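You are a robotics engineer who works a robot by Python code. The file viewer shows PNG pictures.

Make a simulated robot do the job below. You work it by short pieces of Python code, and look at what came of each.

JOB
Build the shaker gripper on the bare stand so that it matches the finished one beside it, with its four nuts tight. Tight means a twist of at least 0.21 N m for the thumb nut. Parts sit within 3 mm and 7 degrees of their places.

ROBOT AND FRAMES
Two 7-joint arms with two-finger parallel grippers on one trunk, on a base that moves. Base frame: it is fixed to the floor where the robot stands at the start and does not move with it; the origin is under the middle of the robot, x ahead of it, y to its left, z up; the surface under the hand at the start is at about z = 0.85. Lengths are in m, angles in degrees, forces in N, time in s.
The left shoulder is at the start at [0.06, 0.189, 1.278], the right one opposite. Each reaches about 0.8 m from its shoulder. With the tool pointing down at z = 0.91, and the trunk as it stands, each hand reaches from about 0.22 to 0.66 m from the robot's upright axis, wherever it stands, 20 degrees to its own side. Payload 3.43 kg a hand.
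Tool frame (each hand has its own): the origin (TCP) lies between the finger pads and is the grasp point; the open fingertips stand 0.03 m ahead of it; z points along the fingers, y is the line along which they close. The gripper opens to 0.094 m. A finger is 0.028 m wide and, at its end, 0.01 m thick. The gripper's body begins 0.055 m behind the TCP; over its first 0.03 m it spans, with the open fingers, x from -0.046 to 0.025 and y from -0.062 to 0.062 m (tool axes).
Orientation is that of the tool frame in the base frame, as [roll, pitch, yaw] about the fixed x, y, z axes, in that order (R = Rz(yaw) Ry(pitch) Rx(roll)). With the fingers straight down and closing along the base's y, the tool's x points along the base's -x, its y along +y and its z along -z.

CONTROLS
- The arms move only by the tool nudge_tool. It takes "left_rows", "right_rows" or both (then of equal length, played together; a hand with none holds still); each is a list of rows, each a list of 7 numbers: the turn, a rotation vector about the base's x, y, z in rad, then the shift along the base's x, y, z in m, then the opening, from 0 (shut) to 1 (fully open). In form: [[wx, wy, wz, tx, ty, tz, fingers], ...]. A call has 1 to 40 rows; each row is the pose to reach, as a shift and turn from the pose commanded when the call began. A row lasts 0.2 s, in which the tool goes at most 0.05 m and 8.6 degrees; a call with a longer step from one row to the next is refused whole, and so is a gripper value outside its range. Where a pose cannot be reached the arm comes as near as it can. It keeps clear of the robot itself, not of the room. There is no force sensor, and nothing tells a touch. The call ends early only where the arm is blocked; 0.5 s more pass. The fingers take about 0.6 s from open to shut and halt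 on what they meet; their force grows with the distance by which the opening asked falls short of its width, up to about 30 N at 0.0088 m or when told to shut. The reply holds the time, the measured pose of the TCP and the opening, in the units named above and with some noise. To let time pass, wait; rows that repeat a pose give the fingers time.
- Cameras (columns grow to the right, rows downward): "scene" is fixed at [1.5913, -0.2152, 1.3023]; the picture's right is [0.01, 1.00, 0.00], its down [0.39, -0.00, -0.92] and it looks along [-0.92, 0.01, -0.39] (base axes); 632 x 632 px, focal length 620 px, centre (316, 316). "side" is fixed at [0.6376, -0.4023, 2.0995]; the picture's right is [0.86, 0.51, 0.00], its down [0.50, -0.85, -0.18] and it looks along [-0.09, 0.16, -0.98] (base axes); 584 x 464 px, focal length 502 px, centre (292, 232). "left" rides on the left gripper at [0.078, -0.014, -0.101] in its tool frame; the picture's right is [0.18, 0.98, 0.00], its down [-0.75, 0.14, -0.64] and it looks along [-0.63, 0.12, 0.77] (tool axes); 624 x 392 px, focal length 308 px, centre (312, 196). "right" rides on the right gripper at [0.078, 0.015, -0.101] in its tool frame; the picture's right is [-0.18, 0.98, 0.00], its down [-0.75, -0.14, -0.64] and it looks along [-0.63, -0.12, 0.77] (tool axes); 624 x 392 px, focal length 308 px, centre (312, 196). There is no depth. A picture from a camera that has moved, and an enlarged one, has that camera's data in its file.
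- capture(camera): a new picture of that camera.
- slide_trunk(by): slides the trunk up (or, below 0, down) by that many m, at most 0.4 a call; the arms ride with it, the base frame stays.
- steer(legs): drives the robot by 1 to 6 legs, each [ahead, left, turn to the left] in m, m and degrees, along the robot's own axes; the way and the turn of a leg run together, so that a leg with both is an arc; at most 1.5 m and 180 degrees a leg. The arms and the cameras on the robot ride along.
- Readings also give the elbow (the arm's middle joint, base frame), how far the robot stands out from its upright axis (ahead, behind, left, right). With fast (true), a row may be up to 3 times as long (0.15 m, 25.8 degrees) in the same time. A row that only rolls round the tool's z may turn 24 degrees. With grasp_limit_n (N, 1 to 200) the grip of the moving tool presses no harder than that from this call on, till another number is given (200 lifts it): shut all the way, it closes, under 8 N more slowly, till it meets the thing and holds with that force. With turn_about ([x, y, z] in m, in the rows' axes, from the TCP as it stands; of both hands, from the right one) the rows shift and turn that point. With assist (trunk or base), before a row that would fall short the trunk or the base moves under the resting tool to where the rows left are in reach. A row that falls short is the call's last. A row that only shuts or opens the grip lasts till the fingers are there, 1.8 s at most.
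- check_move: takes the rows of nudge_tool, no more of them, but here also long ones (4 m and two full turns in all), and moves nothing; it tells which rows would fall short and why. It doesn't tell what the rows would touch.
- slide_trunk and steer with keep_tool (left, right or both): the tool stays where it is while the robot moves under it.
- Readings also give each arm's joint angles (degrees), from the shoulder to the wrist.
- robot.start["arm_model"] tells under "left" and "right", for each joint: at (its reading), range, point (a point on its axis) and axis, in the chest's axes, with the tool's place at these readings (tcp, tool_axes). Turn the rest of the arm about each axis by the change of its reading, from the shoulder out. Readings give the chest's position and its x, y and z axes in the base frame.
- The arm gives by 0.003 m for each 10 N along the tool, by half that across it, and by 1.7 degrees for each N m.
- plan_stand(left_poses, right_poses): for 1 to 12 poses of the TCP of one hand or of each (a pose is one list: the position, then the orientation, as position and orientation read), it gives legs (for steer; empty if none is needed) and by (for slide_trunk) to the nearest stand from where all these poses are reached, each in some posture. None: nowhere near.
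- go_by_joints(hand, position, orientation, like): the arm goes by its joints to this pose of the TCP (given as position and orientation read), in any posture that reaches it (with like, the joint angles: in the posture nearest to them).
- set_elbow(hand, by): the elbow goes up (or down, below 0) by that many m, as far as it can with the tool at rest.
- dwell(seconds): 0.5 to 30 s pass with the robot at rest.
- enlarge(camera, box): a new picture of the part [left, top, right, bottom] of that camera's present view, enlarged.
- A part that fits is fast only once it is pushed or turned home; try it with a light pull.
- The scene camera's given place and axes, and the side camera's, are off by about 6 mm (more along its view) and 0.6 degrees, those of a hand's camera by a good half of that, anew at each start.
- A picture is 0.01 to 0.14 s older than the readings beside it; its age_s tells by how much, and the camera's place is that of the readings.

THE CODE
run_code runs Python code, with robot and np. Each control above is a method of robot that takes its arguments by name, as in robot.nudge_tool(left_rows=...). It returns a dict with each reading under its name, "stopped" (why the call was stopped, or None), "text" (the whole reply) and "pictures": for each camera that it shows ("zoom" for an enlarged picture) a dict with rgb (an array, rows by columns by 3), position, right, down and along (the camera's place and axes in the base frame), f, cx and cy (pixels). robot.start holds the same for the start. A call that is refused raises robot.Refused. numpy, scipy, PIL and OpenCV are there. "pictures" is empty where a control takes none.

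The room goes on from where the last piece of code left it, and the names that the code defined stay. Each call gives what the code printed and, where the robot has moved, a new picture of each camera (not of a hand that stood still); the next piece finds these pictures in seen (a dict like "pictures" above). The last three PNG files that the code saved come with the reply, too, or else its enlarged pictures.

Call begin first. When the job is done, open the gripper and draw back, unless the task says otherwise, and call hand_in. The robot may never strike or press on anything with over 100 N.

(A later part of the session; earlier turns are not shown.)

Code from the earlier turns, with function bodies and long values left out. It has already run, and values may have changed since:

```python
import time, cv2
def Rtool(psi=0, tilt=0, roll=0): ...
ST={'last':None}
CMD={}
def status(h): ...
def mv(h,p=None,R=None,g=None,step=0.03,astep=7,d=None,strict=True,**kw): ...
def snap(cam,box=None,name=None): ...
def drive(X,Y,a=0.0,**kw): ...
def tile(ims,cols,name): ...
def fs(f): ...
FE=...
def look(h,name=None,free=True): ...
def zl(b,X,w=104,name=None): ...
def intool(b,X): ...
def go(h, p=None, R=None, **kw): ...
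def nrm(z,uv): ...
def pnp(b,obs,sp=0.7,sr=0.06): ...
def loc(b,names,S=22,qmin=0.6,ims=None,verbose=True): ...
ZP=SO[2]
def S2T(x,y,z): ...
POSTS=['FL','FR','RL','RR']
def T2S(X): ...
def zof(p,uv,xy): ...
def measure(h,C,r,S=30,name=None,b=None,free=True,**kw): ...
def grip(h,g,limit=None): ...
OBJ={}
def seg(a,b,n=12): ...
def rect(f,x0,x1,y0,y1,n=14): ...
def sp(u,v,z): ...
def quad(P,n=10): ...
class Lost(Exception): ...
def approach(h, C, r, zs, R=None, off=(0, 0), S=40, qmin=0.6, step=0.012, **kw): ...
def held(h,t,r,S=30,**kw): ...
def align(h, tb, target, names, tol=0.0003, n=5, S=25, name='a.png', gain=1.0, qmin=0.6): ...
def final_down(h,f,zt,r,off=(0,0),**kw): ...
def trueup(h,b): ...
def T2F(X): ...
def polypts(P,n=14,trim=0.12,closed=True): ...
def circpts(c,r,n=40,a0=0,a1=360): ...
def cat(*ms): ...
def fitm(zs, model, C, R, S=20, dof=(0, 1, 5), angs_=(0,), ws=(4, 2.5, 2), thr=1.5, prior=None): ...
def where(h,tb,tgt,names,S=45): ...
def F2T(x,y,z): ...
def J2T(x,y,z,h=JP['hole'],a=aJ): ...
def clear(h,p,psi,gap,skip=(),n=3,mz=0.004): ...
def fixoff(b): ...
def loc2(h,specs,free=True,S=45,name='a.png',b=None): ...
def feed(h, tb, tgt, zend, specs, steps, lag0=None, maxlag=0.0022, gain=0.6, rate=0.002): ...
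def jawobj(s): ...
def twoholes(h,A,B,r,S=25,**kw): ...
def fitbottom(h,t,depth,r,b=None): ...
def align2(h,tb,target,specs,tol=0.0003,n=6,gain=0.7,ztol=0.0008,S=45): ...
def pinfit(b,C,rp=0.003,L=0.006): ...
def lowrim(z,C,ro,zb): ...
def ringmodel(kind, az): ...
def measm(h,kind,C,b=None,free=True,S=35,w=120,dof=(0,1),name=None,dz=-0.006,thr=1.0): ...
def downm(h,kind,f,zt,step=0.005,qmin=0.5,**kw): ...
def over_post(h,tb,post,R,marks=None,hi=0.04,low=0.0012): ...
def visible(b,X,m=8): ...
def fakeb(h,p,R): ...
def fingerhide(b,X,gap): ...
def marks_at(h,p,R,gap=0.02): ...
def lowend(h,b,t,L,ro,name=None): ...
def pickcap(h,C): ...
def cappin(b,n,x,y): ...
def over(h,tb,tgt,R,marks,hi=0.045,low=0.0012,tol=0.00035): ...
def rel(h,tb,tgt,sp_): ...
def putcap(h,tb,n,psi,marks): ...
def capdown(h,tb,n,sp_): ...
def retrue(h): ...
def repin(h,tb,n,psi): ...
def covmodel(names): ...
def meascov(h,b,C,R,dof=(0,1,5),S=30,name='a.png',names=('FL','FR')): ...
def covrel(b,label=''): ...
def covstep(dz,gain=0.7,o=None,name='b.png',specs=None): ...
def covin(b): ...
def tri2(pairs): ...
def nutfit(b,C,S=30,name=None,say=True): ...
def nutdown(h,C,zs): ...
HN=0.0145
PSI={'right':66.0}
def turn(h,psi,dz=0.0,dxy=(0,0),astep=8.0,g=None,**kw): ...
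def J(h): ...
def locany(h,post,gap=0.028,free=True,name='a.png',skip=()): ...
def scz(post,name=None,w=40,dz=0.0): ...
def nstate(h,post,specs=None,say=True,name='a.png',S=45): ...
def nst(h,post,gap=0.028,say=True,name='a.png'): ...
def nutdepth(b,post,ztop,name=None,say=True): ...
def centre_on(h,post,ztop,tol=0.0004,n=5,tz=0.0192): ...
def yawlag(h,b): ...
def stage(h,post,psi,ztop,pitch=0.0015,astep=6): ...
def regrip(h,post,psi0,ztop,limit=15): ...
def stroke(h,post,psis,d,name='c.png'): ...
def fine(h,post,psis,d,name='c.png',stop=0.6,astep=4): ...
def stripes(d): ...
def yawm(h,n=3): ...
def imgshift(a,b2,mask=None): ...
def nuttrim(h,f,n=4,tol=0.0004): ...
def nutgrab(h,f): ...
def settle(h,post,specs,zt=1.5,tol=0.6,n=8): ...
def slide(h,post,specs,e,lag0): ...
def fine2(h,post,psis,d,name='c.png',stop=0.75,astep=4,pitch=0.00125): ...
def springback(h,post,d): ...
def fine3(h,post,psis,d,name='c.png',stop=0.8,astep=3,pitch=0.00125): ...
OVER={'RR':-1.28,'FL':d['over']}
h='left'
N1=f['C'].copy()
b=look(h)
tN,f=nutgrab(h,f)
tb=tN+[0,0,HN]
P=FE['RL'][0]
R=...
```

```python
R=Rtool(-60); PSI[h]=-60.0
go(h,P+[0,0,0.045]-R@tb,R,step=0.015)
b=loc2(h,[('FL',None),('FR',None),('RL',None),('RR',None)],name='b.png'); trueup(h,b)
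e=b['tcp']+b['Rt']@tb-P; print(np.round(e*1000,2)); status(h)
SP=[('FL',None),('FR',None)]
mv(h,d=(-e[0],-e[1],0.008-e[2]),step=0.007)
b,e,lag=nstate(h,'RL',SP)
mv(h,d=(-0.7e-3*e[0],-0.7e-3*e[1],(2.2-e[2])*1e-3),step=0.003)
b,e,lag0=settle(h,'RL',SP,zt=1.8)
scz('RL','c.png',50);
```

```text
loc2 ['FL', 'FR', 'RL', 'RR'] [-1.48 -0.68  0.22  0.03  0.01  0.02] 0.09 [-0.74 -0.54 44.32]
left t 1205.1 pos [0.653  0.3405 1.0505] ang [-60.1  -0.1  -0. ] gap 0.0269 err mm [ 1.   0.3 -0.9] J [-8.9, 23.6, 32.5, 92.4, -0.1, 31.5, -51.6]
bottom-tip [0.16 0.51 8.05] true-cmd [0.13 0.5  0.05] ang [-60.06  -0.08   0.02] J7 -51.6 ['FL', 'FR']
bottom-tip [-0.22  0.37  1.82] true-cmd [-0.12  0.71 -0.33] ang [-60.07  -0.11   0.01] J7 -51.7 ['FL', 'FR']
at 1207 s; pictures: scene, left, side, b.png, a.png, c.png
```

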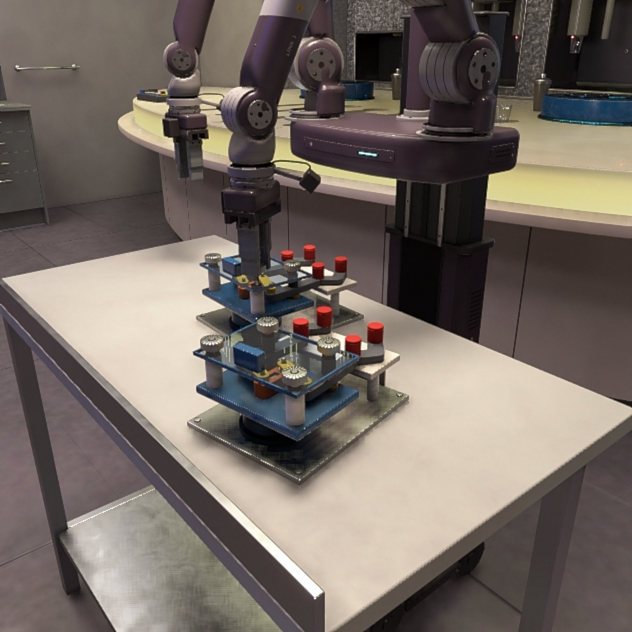

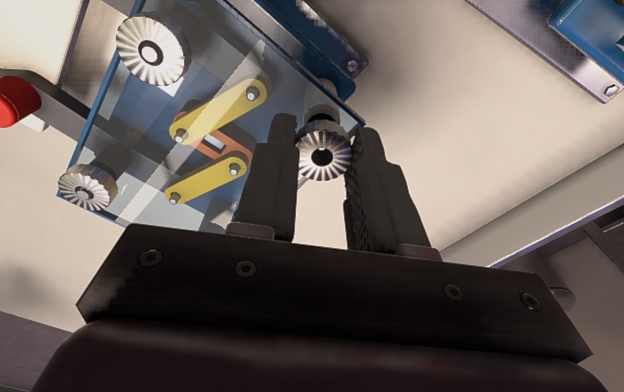

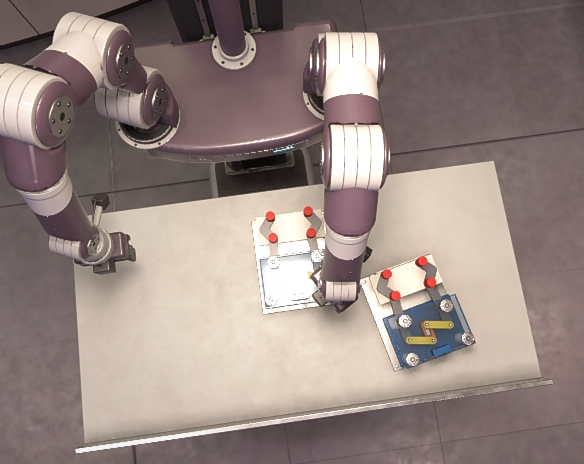

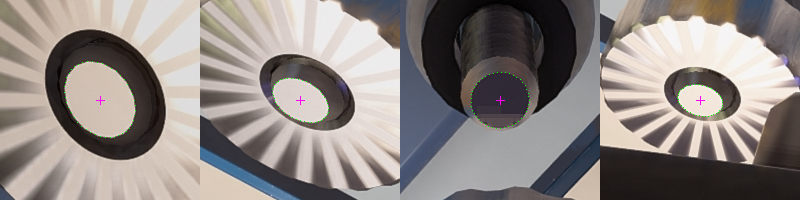

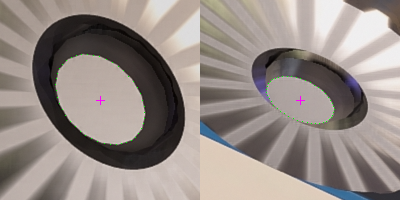

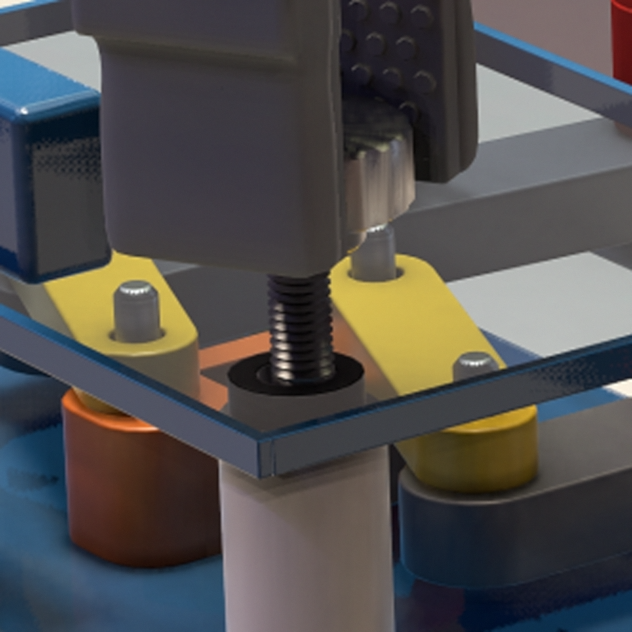

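```python
b,e,lag=slide(h,'RL',SP,e,0.0)
d=nutdepth(b,'RL',(b['tcp']+b['Rt']@tN)[2],name='c.png')
```

```text
bottom-tip [-0.48 -0.16  0.86] true-cmd [-0.48  0.37  0.21] ang [-60.06  -0.11  -0.01] J7 -51.5 ['FL', 'FR']
bottom-tip [ 0.77 -0.57 -0.45] true-cmd [ 0.52 -0.13  0.41] ang [-60.06  -0.12   0.  ] J7 -51.5 ['FL', 'FR']
bottom-tip [ 0.3   0.11 -1.66] true-cmd [0.44 0.31 0.7 ] ang [-60.04  -0.06  -0.03] J7 -51.6 ['FL', 'FR']
bottom-tip [-0.47  0.34 -3.41] true-cmd [-0.19  0.56  0.44] ang [-60.05  -0.1    0.  ] J7 -51.6 ['FL', 'FR']
bottom-tip [-0.45  0.25 -4.55] true-cmd [-0.4   0.67  0.8 ] ang [-60.06  -0.06  -0.03] J7 -51.7 ['FL', 'FR']
bottom-tip [ 0.7  -0.12 -5.97] true-cmd [0.56 0.4  0.89] ang [-60.06  -0.12  -0.05] J7 -51.6 ['FL', 'FR']
bottom-tip [ 0.33 -0.65 -6.92] true-cmd [ 0.5  -0.19  1.43] ang [-60.07  -0.1    0.  ] J7 -51.4 ['FL', 'FR']
bottom-tip [ 0.61 -0.29 -8.94] true-cmd [ 0.97 -0.14  0.91] ang [-60.06  -0.09  -0.04] J7 -51.6 ['FL', 'FR']
bottom-tip [ -0.31   0.4  -10.07] true-cmd [0.35 0.36 1.28] ang [-60.06  -0.15  -0.  ] J7 -51.7 ['FL', 'FR']
bottom-tip [ -0.07   0.18 -11.52] true-cmd [0.44 0.37 0.83] ang [-60.07  -0.11  -0.03] J7 -51.6 ['FL', 'FR']
bottom-tip [ -0.06   0.21 -11.47] true-cmd [0.42 0.48 1.89] ang [-60.06  -0.12  -0.02] J7 -51.6 ['FL', 'FR']
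nut top - tip 2.64 q 1.00 1.00 r 5.14 3.02 tool [ 0.08  0.44 19.58]
at 1214 s; pictures: scene, left, side, a.png, c.png
```

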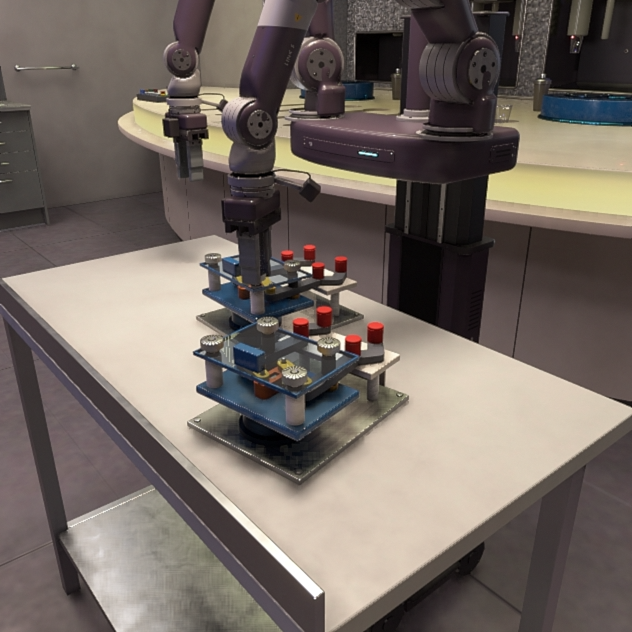

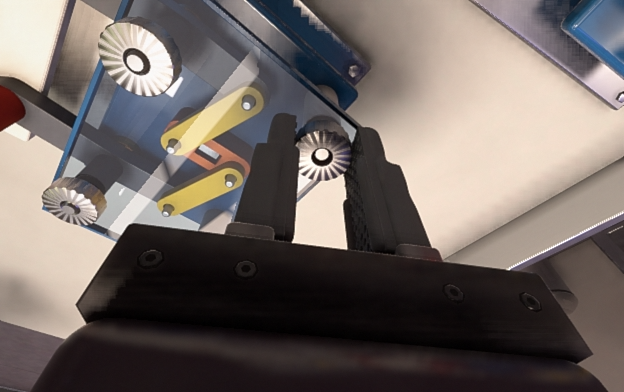

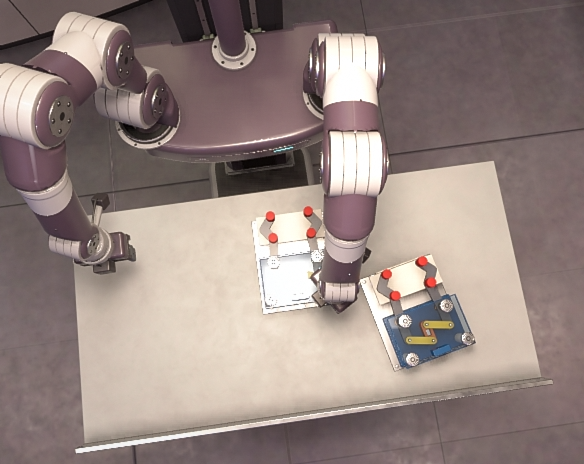

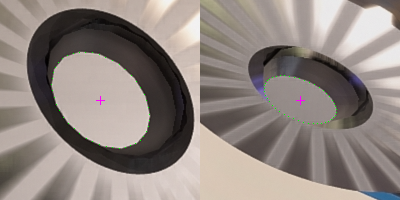

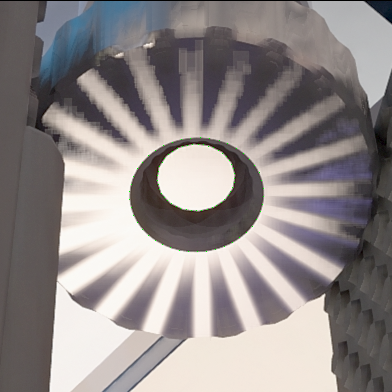

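```python
mv(h,d=(0,0,-0.0008))
ims=[]
for psi in (-95,-130,-170):
    d=stage(h,'RL',psi,d['top'],pitch=0.001); ims.append(d['im'])
mv(h,d=(0,0,0.0035),step=0.001)
b=look(h,free=False); d=nutdepth(b,'RL',d['top']); ims.append(d['im']); print((b['tcp']-CMD[h][0])*1000)
tile(ims,2,'c.png'); scz('RL','b.png',40,dz=-0.005);
```

```text
psi -95 over 2.52 q 1.00 1.00 tool [ 0.61  0.34 18.7 ] yawlag 0.19 zlag 1.79 J7 -86.5 gap 0.0269
psi -130 over 2.38 q 0.99 1.00 tool [ 0.63  0.3  18.66] yawlag 0.27 zlag 1.71 J7 -121.1 gap 0.0269
psi -170 over 2.22 q 0.97 0.94 tool [ 0.66  0.31 18.59] yawlag 0.38 zlag 1.59 J7 -161.3 gap 0.0269
nut top - tip 2.23 q 0.98 0.91 r 5.17 2.95 tool [ 0.62  0.31 18.64]
[ 1.5424  0.2704 -1.8447]
at 1220 s; pictures: scene, left, side, c.png, b.png
```

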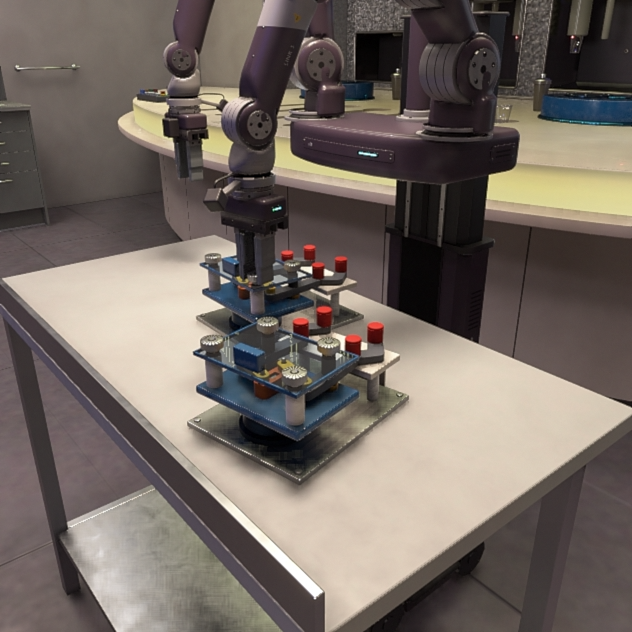

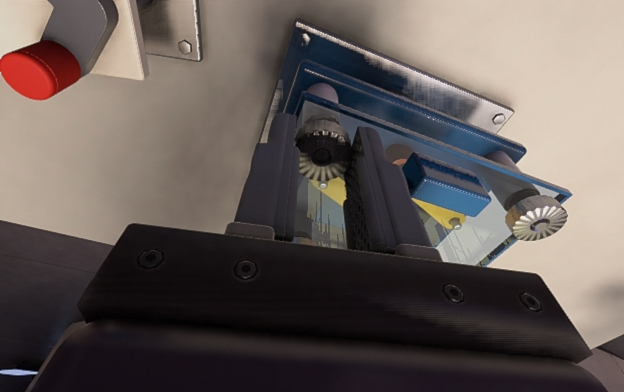

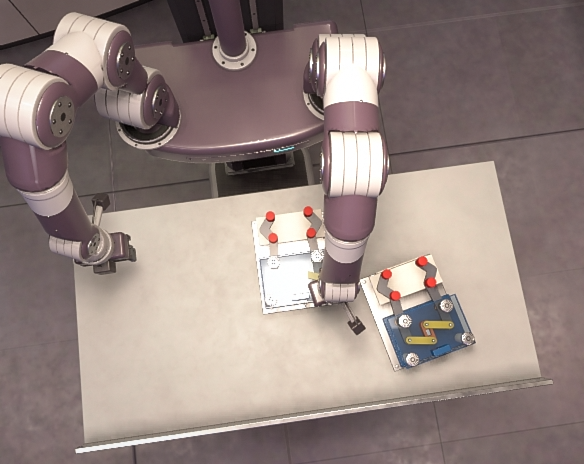

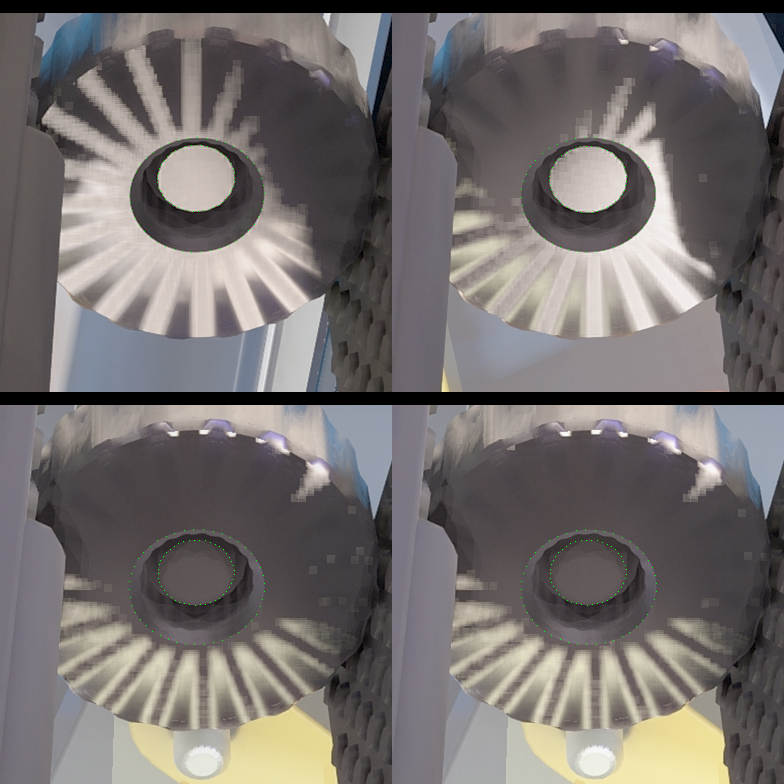

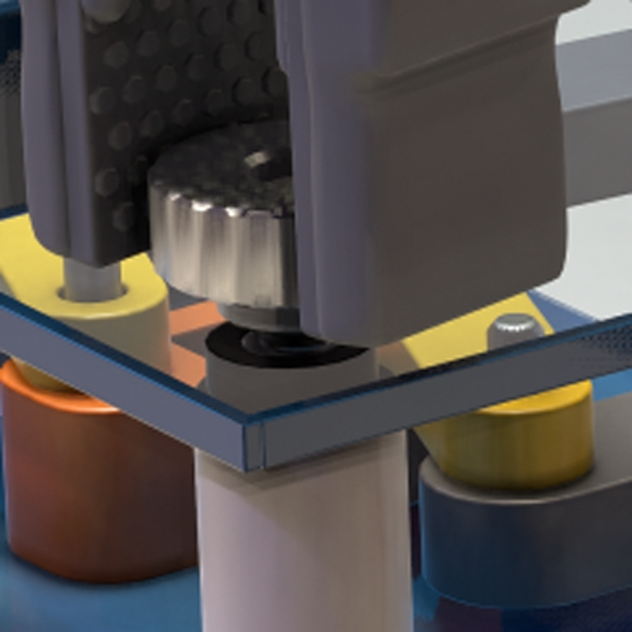

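```python
mv(h,d=(0,0,-0.002),step=0.001)
for k in range(2):
    d=regrip(h,'RL',150,d['top'])
    d=stroke(h,'RL',(150,70,-10,-90,-170),d,name='c.png' if k else 'a.png')
    if d['stalled']: break
scz('RL','b.png',40,dz=-0.005);
```

```text
gap 0.0383
   centre [-0.2  -0.72 -1.  ] over 2.26 q 0.96 0.77
   centre [ 0.55 -0.83  0.32] over 2.25 q 0.93 0.81
   centre [ 0.28 -0.04 -1.56] over 2.23 q 0.92 0.69
   centre [-0.63  0.6   1.14] over 2.27 q 0.96 0.69
gap 0.0266
psi 150 over 2.24 q 0.97 0.72 tool [-0.66  0.46 20.06] yawlag 0.18 zlag 0.01 J7 157.6 gap 0.0266
psi 70 over 1.99 q 1.00 0.90 tool [-0.42  0.39 19.69] yawlag 0.22 zlag -0.33 J7 78.8 gap 0.0266
psi -10 over 1.73 q 0.98 1.00 tool [-0.55  0.43 20.22] yawlag 0.03 zlag 0.22 J7 -2.0 gap 0.0266
psi -90 over 1.45 q 1.00 1.00 tool [-0.48  0.45 20.32] yawlag 0.10 zlag 0.31 J7 -81.5 gap 0.0266
psi -170 over 1.14 q 1.00 0.98 tool [-0.13  0.35 19.67] yawlag -0.15 zlag -0.36 J7 -161.7 gap 0.0266
gap 0.0387
   centre [-0.9   0.5   1.28] over 1.15 q 0.98 0.93
   centre [ 0.68  0.94 -1.6 ] over 1.14 q 0.96 0.89
   centre [ 0.74  0.31 -0.26] over 1.15 q 0.97 0.89
   centre [-0.34 -0.65  0.34] over 1.15 q 0.94 0.94
gap 0.0272
psi 150 over 1.14 q 0.96 0.98 tool [-1.14  0.4  20.66] yawlag -0.08 zlag 0.23 J7 158.2 gap 0.0272
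psi 70 over 0.88 q 0.98 0.96 tool [-0.95  0.45 20.38] yawlag -0.26 zlag -0.04 J7 78.1 gap 0.0272
psi -10 over 0.65 q 0.91 1.00 tool [-0.81  0.45 20.66] yawlag -0.25 zlag 0.29 J7 -1.8 gap 0.0272
psi -90 over 0.32 q 1.00 1.00 tool [-0.09  0.33 20.05] yawlag -0.11 zlag -0.37 J7 -81.8 gap 0.0269
psi -170 over 0.05 q 0.87 0.81 tool [ 0.    0.3  20.03] yawlag -0.03 zlag -0.39 J7 -161.7 gap 0.0269
at 1268 s; pictures: scene, side, a.png, c.png, b.png
```

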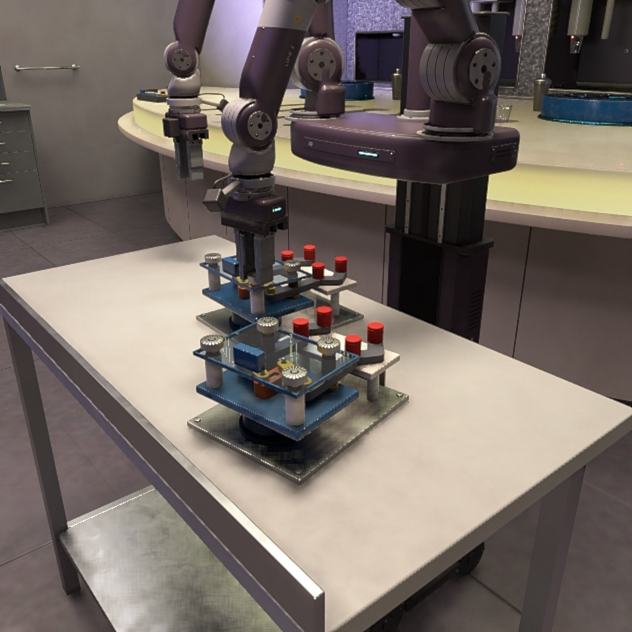

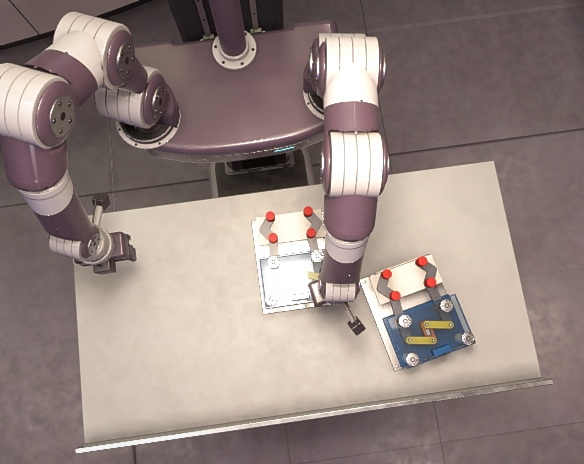

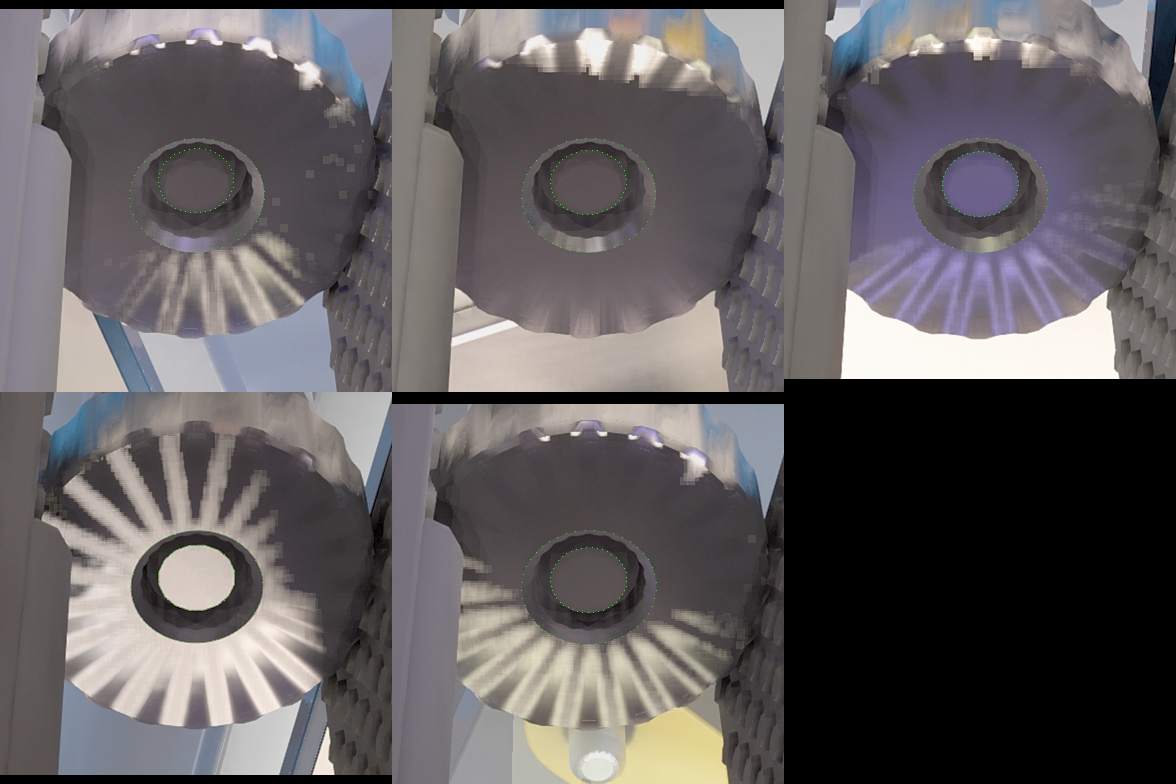

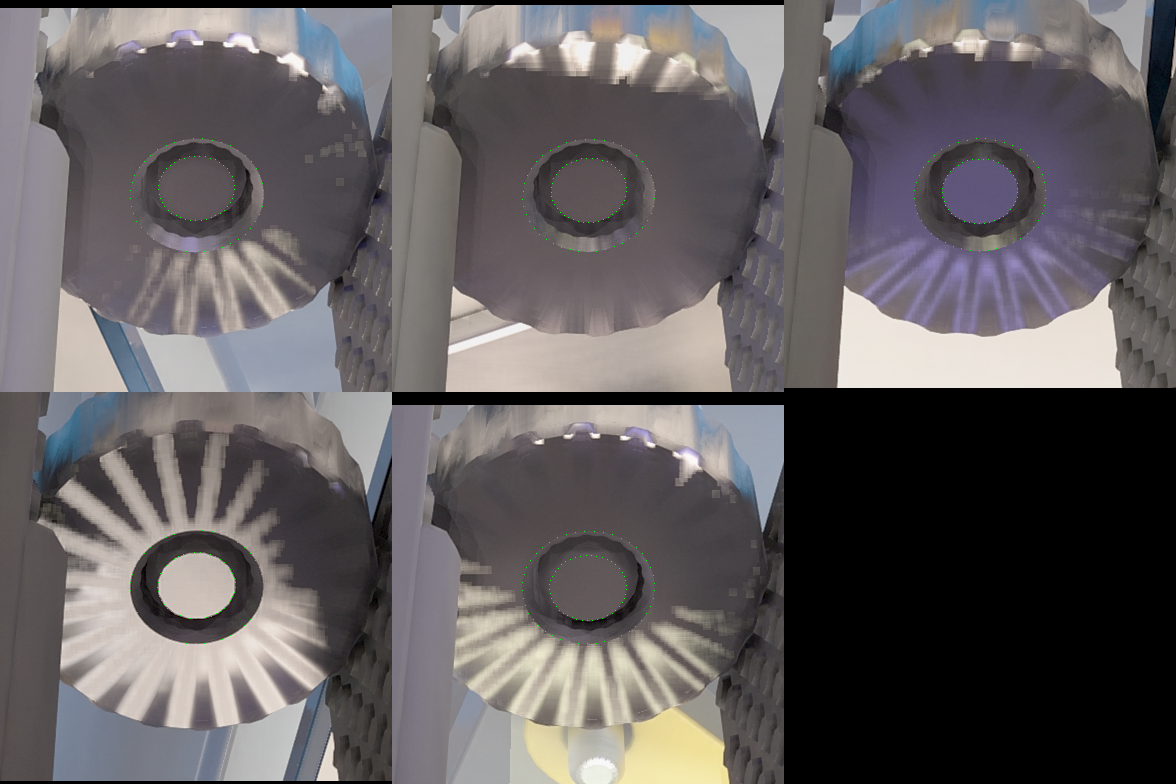

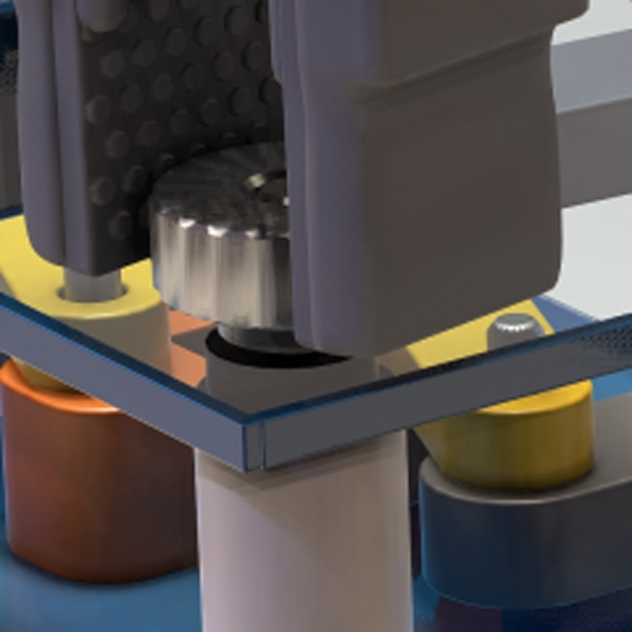

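```python
def fine4(h,post,psis,d,name='c.png',astep=3,pitch=0.0008,nslip=3):
    ims=[]; Y=[]; k0=None; slips=0
    for psi in psis:
        dp=PSI[h]-psi
        turn(h,psi,dz=-pitch*dp/360,astep=astep)
        b=look(h,free=False); d=nutdepth(b,post,d['top'],say=False); k=stripes(d); yl=yawlag(h,b); Y.append(yl)
        s=np.nan
        if k0 is not None and k[1]>6 and k0[1]>6: s=(k[0]-k0[0]+4)%18-4
        k0=k; slips=slips+1 if (dp>0 and s>0.6*dp) else 0
        print('psi %.0f over %.3f q %.2f %.2f tool %s lag %.2f (m4 %.2f) slip %.1f/%.0f gap %.4f'%(psi,d['over'],*d['q'],np.round(d['t']*1000,1),yl,np.mean(Y[-4:]),s,dp,ST['last'][h+'_finger_gap']))
        ims.append(d['im']); d['Y']=Y; d['slipped']=slips>=nslip
        if slips>=nslip: break
    tile([cv2.resize(i,(196,196)) for i in ims],6,name); return d
d=regrip(h,'RL',150,d['top'],limit=200)
d=fine3(h,'RL',[150,70,0,-50,-90,-130,-170],d,stop=0.6,astep=5,name='a.png')
d=regrip(h,'RL',-20,d['top'],limit=200)
d=fine4(h,'RL',list(range(-20,-171,-10)),d)
scz('RL','b.png',40,dz=-0.005);
```

```text
gap 0.0392
   centre [-1.42 -1.15  1.85] over 0.17 q 0.87 0.77
   centre [-0.08  0.18 -0.03] over -0.02 q 0.84 0.66
gap 0.0266
psi 150 over -0.015 q 0.90 0.70 tool [-0.31  0.46 18.97] yawlag 0.05 (mean4 0.05) zlag -0.23 stripes 7.5 (5) gap 0.0266
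psi 70 over 0.043 q 0.69 0.74 tool [-0.31  0.44 18.69] yawlag 0.08 (mean4 0.06) zlag -0.17 stripes 17.6 (7) gap 0.0266
psi 0 over -0.437 q 0.91 0.98 tool [-0.06  0.38 18.62] yawlag 0.15 (mean4 0.09) zlag -0.47 stripes 17.4 (2) gap 0.0265
psi -50 over -0.659 q 1.00 1.00 tool [-0.15  0.39 18.84] yawlag -0.22 (mean4 0.02) zlag -0.29 stripes 8.5 (20) gap 0.0265
psi -90 over -0.805 q 1.00 1.00 tool [ 0.41  0.27 17.92] yawlag 0.16 (mean4 0.04) zlag -1.22 stripes 8.7 (28) gap 0.0265
psi -130 over -0.956 q 1.00 1.00 tool [-0.24  0.4  18.95] yawlag 0.01 (mean4 0.02) zlag -0.21 stripes 8.6 (14) gap 0.0265
psi -170 over -0.787 q 0.57 0.76 tool [-0.2   0.35 18.57] yawlag 0.25 (mean4 0.05) zlag -0.29 stripes 7.5 (3) gap 0.0265
gap 0.0387
   centre [-0.19 -0.96 -0.23] over -1.04 q 0.99 0.94
   centre [-0.62 -0.29 -0.05] over -1.04 q 0.98 0.92
   centre [-0.1   0.92  0.57] over -1.04 q 0.99 0.93
   centre [ 0.02 -0.07  0.39] over -1.05 q 0.99 0.93
gap 0.0267
psi -20 over -1.049 q 0.99 0.96 tool [-0.3  0.4 19.1] lag -0.10 (m4 -0.10) slip nan/0 gap 0.0267
psi -30 over -1.065 q 0.99 0.92 tool [ 0.   0.3 18.7] lag 0.37 (m4 0.14) slip nan/10 gap 0.0267
psi -40 over -1.070 q 1.00 1.00 tool [ 0.9  0.3 18.6] lag 0.12 (m4 0.13) slip nan/10 gap 0.0266
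psi -50 over -1.095 q 1.00 1.00 tool [ 1.4  0.3 18.8] lag 0.33 (m4 0.18) slip 4.5/10 gap 0.0263
psi -60 over -1.107 q 1.00 1.00 tool [ 1.6  0.3 18.4] lag 0.62 (m4 0.36) slip 0.5/10 gap 0.0263
psi -70 over -1.116 q 1.00 1.00 tool [ 1.2  0.3 18.7] lag 0.58 (m4 0.41) slip 1.0/10 gap 0.0263
psi -80 over -1.137 q 1.00 1.00 tool [ 1.4  0.3 18.4] lag 0.67 (m4 0.55) slip 0.3/10 gap 0.0263
psi -90 over -1.167 q 1.00 1.00 tool [ 1.   0.3 18.9] lag 0.27 (m4 0.53) slip 0.9/10 gap 0.0263
psi -100 over -1.190 q 1.00 1.00 tool [ 0.8  0.4 19.2] lag 0.73 (m4 0.56) slip 0.5/10 gap 0.0263
psi -110 over -1.210 q 1.00 1.00 tool [ 0.7  0.4 19. ] lag 0.92 (m4 0.65) slip 1.2/10 gap 0.0263
psi -120 over -1.237 q 1.00 1.00 tool [ 0.9  0.3 18.4] lag 0.73 (m4 0.66) slip 1.2/10 gap 0.0264
psi -130 over -1.232 q 1.00 1.00 tool [ 0.6  0.3 18.8] lag 0.73 (m4 0.78) slip 0.7/10 gap 0.0264
psi -140 over -1.230 q 0.98 0.92 tool [-1.   0.4 19. ] lag 0.41 (m4 0.69) slip nan/10 gap 0.0267
psi -150 over -1.216 q 0.94 0.92 tool [-0.9  0.4 18.7] lag 0.31 (m4 0.54) slip nan/10 gap 0.0266
psi -160 over -1.169 q 0.78 0.73 tool [-0.6  0.3 18.7] lag 0.60 (m4 0.51) slip nan/10 gap 0.0262
psi -170 over -1.093 q 0.61 0.76 tool [-1.1  0.3 18.9] lag 0.66 (m4 0.49) slip nan/10 gap 0.0263
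at 1315 s; pictures: scene, side, a.png, c.png, b.png
```

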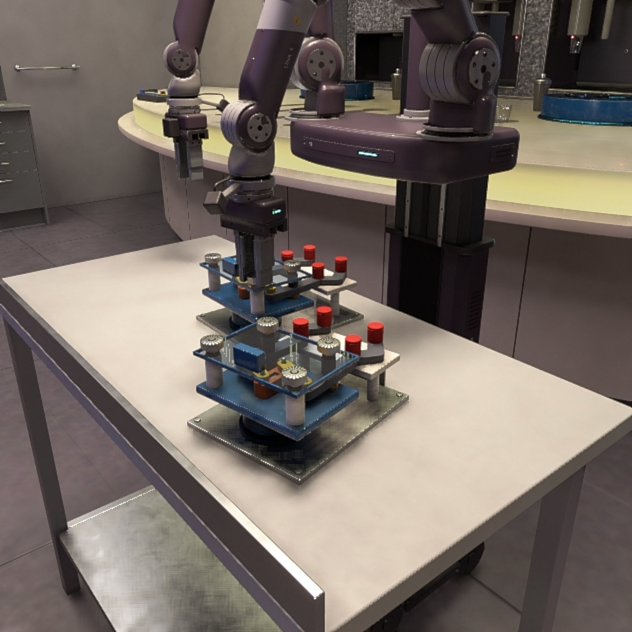

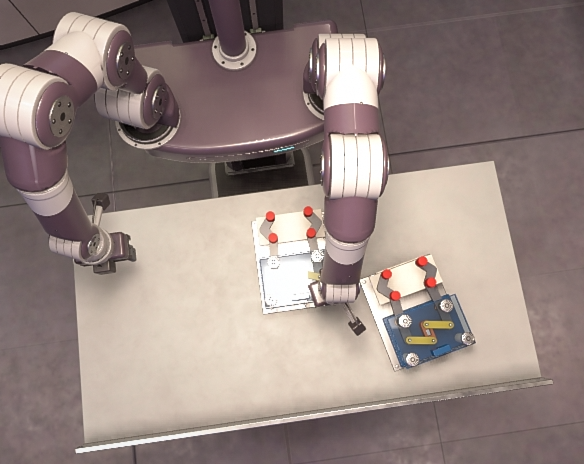

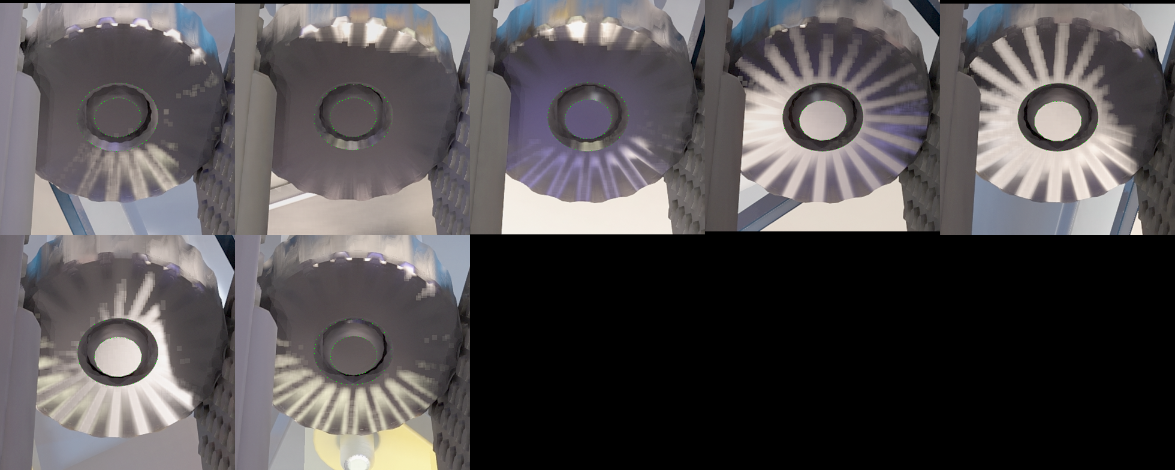

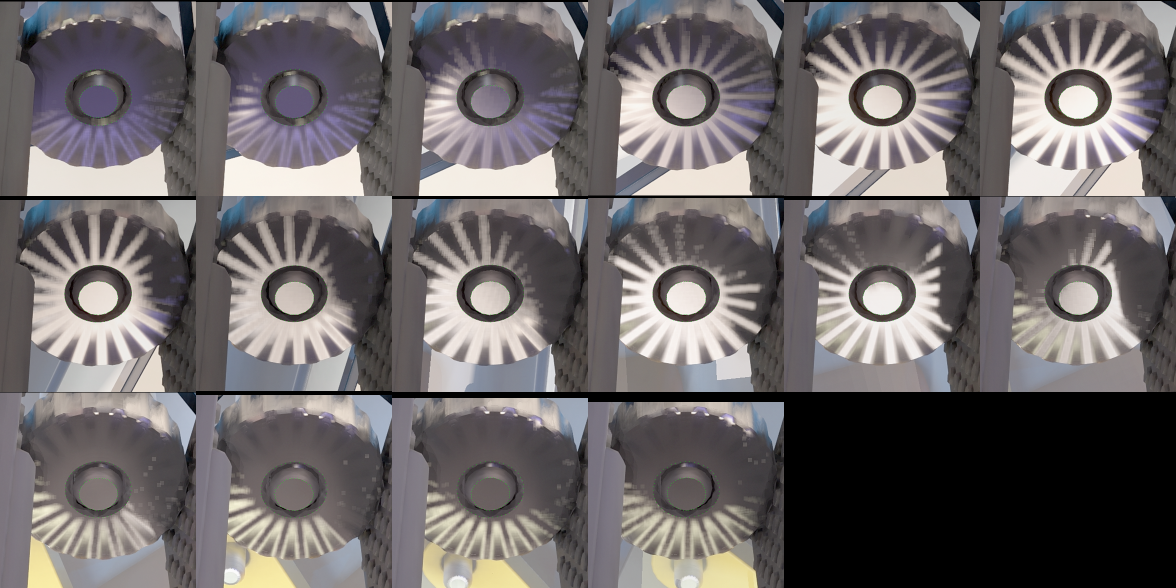

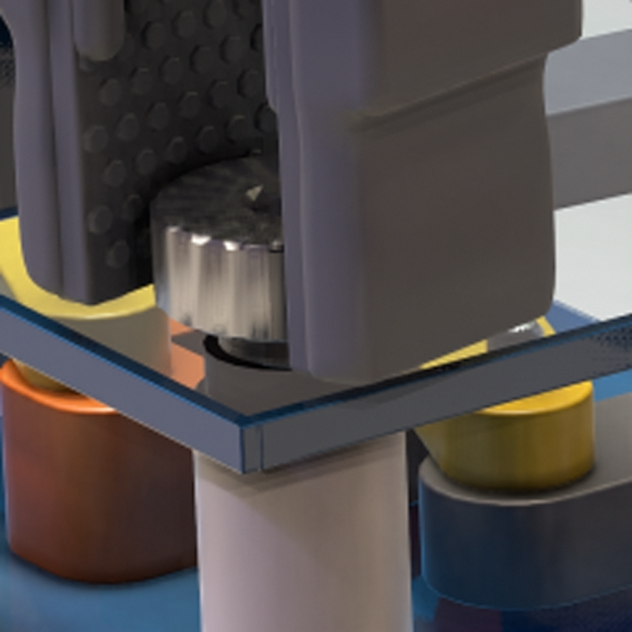

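```python
d=springback(h,'RL',d); OVER['RL']=-1.23
def goto_nut(h,post,psi0):
    # the hand starts open around or above a nut
    if CMD[h][0][2]<1.035:
        mv(h,d=(0,0,0.025),step=0.006); mv(h,d=(0,0,1.04-CMD[h][0][2]),step=0.012)
    turn(h,psi0,astep=10)
    P=FE[post][0]; zt=ZP+OVER[post]*1e-3
    go(h,np.r_[P[:2],1.04],step=0.02)
    b=loc2(h,[(n,None) for n in POSTS],name='b.png'); trueup(h,b); print()
    e=b['tcp']-np.r_[P[:2],zt+0.0192]
    mv(h,d=(-e[0],-e[1],0.017-e[2]),step=0.008)
    b=loc2(h,[(n,None) for n in POSTS],name='b.png'); e=b['tcp']-np.r_[P[:2],zt+0.0192]; print(np.round(e*1000,2))
    if np.hypot(e[0],e[1])>0.003: raise Lost('off')
    mv(h,d=(-0.7*e[0],-0.7*e[1],-e[2]),step=0.004)
    return centre_on(h,post,zt,tol=0.0006,n=4)
d=goto_nut(h,'RR',-45)
grip(h,0.0,limit=200)
d=fine4(h,'RR',list(range(-45,-136,-7)),d)
```

```text
gap 0.0383
RL lag loaded 0.66 free 0.08 spring-back 0.58 deg (J7 -0.6) -> 0.34 N m
nut top - tip -1.20 q 0.77 0.81 r 5.14 2.96 tool [-1.35  0.39 19.06]
loc2 ['RR'] [-0.2  -0.18 -0.03 -0.    0.    0.  ] 0.0 
loc2 ['RR'] [-0.78  0.39 -0.49  0.    0.   -0.  ] 0.01 [-0.06  1.11 16.56]
   centre [-0.38 -0.38  0.27] over -1.27 q 1.00 1.00
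gap 0.027
psi -45 over -1.269 q 1.00 1.00 tool [ 0.3  0.4 19.1] lag -0.13 (m4 -0.13) slip nan/0 gap 0.0270
psi -52 over -1.253 q 1.00 1.00 tool [ 0.1  0.4 19.5] lag 0.23 (m4 0.05) slip 6.5/7 gap 0.0266
psi -59 over -1.248 q 1.00 1.00 tool [ 0.5  0.3 19. ] lag -0.02 (m4 0.02) slip 6.4/7 gap 0.0264
psi -66 over -1.243 q 1.00 1.00 tool [ 0.2  0.4 19.1] lag 0.52 (m4 0.15) slip 1.2/7 gap 0.0264
psi -73 over -1.257 q 1.00 1.00 tool [-0.2  0.4 19.6] lag 0.46 (m4 0.30) slip 0.8/7 gap 0.0264
psi -80 over -1.265 q 1.00 1.00 tool [-0.3  0.4 19.6] lag 0.76 (m4 0.43) slip 0.2/7 gap 0.0264
psi -87 over -1.275 q 1.00 1.00 tool [-0.2  0.4 19.2] lag 0.59 (m4 0.58) slip 1.0/7 gap 0.0265
psi -94 over -1.299 q 1.00 1.00 tool [-0.3  0.4 19.3] lag 0.98 (m4 0.70) slip 0.8/7 gap 0.0267
psi -101 over -1.314 q 1.00 1.00 tool [-0.3  0.5 19.8] lag 0.41 (m4 0.69) slip 6.6/7 gap 0.0268
psi -108 over -1.328 q 1.00 0.91 tool [-0.2  0.4 19.6] lag 0.35 (m4 0.58) slip 6.5/7 gap 0.0268
psi -115 over -1.318 q 1.00 0.96 tool [ 0.5  0.4 19.4] lag 0.20 (m4 0.49) slip 7.2/7 gap 0.0266
at 1337 s; pictures: scene, left, side, b.png, c.png
```

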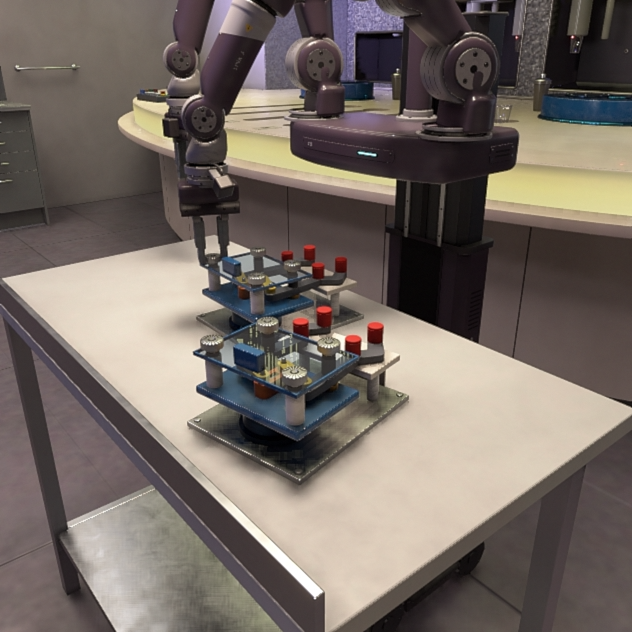

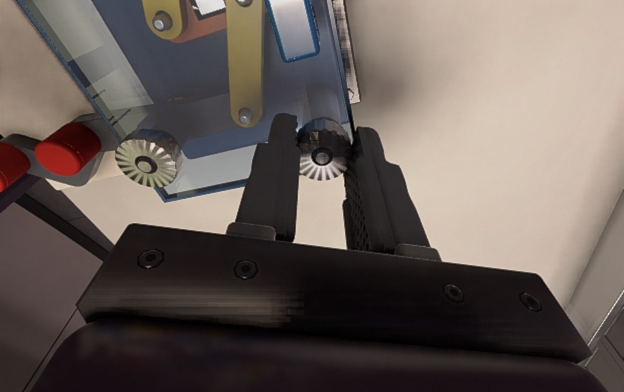

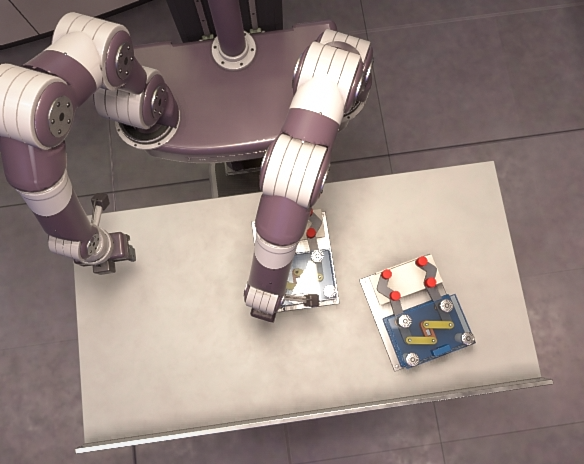

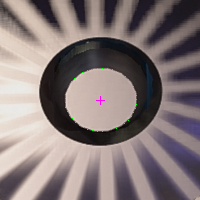

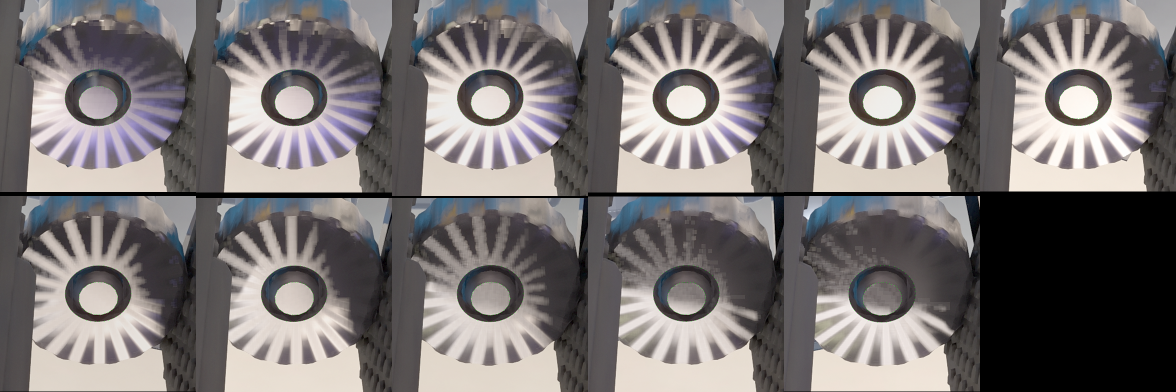

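```python
OVER['RR']=d['over']; d=springback(h,'RR',d)
for post in ('FL','FR'):
    print('==',post)
    d=goto_nut(h,post,-45)
    grip(h,0.0,limit=200)
    d=fine4(h,post,list(range(-45,-143,-7)),d,name='c.png' if post=='FR' else 'a.png',nslip=4)
    OVER[post]=d['over']; d=springback(h,post,d)
```

```text
gap 0.0387
RR lag loaded 0.20 free 0.08 spring-back 0.13 deg (J7 -0.1) -> 0.07 N m
nut top - tip -1.32 q 1.00 0.94 r 5.15 2.98 tool [ 0.34  1.04 19.53]
== FL
loc2 ['FL', 'FR'] [-1.87  1.01 -0.1  -0.02  0.01  0.04] 0.1 
loc2 ['FL', 'FR'] [ 0.42 -0.19 -0.22  0.02 -0.   -0.03] 0.07 [ 1.49 -0.39 16.33]
   centre [ 1.21 -0.97  0.57] over -1.60 q 1.00 1.00
   centre [ 0.19 -0.05  1.01] over -1.58 q 1.00 1.00
   centre [ 1.05  0.09 -1.32] over -1.58 q 1.00 1.00
   centre [-0.69  0.32  1.59] over -1.60 q 1.00 1.00
gap 0.0267
psi -45 over -1.592 q 1.00 1.00 tool [-0.6  0.5 21.1] lag -0.19 (m4 -0.19) slip nan/0 gap 0.0267
psi -52 over -1.591 q 1.00 1.00 tool [-0.6  0.5 20.6] lag 0.34 (m4 0.07) slip 5.9/7 gap 0.0264
psi -59 over -1.585 q 1.00 1.00 tool [-0.5  0.5 20.7] lag 0.85 (m4 0.33) slip 6.7/7 gap 0.0264
psi -66 over -1.578 q 1.00 1.00 tool [-0.5  0.5 20.5] lag 0.86 (m4 0.46) slip 6.9/7 gap 0.0266
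psi -73 over -1.580 q 1.00 1.00 tool [-0.4  0.5 20.7] lag 0.44 (m4 0.62) slip 7.6/7 gap 0.0271
gap 0.0387
FL lag loaded 0.44 free 0.31 spring-back 0.13 deg (J7 0.4) -> 0.08 N m
nut top - tip -1.59 q 1.00 1.00 r 5.16 3.01 tool [-0.9   0.59 20.89]
== FR
loc2 ['FR', 'RL'] [-0.14 -0.6   0.42  0.01 -0.01 -0.03] 0.04 
loc2 ['FL', 'FR', 'RL'] [-0.35 -0.15  0.23  0.05 -0.04 -0.04] 0.12 [-0.27 -0.39 17.54]
   centre [-1.3   0.03 -0.25] over -1.67 q 1.00 1.00
   centre [-0.12 -0.06  0.67] over -1.68 q 1.00 1.00
gap 0.0266
psi -45 over -1.686 q 1.00 1.00 tool [-0.4  0.5 20.6] lag 0.06 (m4 0.06) slip nan/0 gap 0.0266
psi -52 over -1.652 q 1.00 1.00 tool [ 1.5  0.3 19.3] lag 0.51 (m4 0.29) slip 6.5/7 gap 0.0265
psi -59 over -1.654 q 1.00 1.00 tool [ 1.   0.4 19.5] lag 0.67 (m4 0.41) slip 6.0/7 gap 0.0265
psi -66 over -1.646 q 1.00 1.00 tool [ 0.9  0.4 19.2] lag 0.46 (m4 0.43) slip 6.3/7 gap 0.0265
psi -73 over -1.648 q 1.00 1.00 tool [ 1.2  0.4 19.4] lag 0.25 (m4 0.47) slip 7.0/7 gap 0.0265
gap 0.0388
FR lag loaded 0.25 free -0.32 spring-back 0.57 deg (J7 -0.5) -> 0.34 N m
nut top - tip -1.66 q 1.00 1.00 r 5.14 3.01 tool [ 0.8  -0.64 18.9 ]
at 1369 s; pictures: scene, left, side, a.png, b.png, c.png
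```

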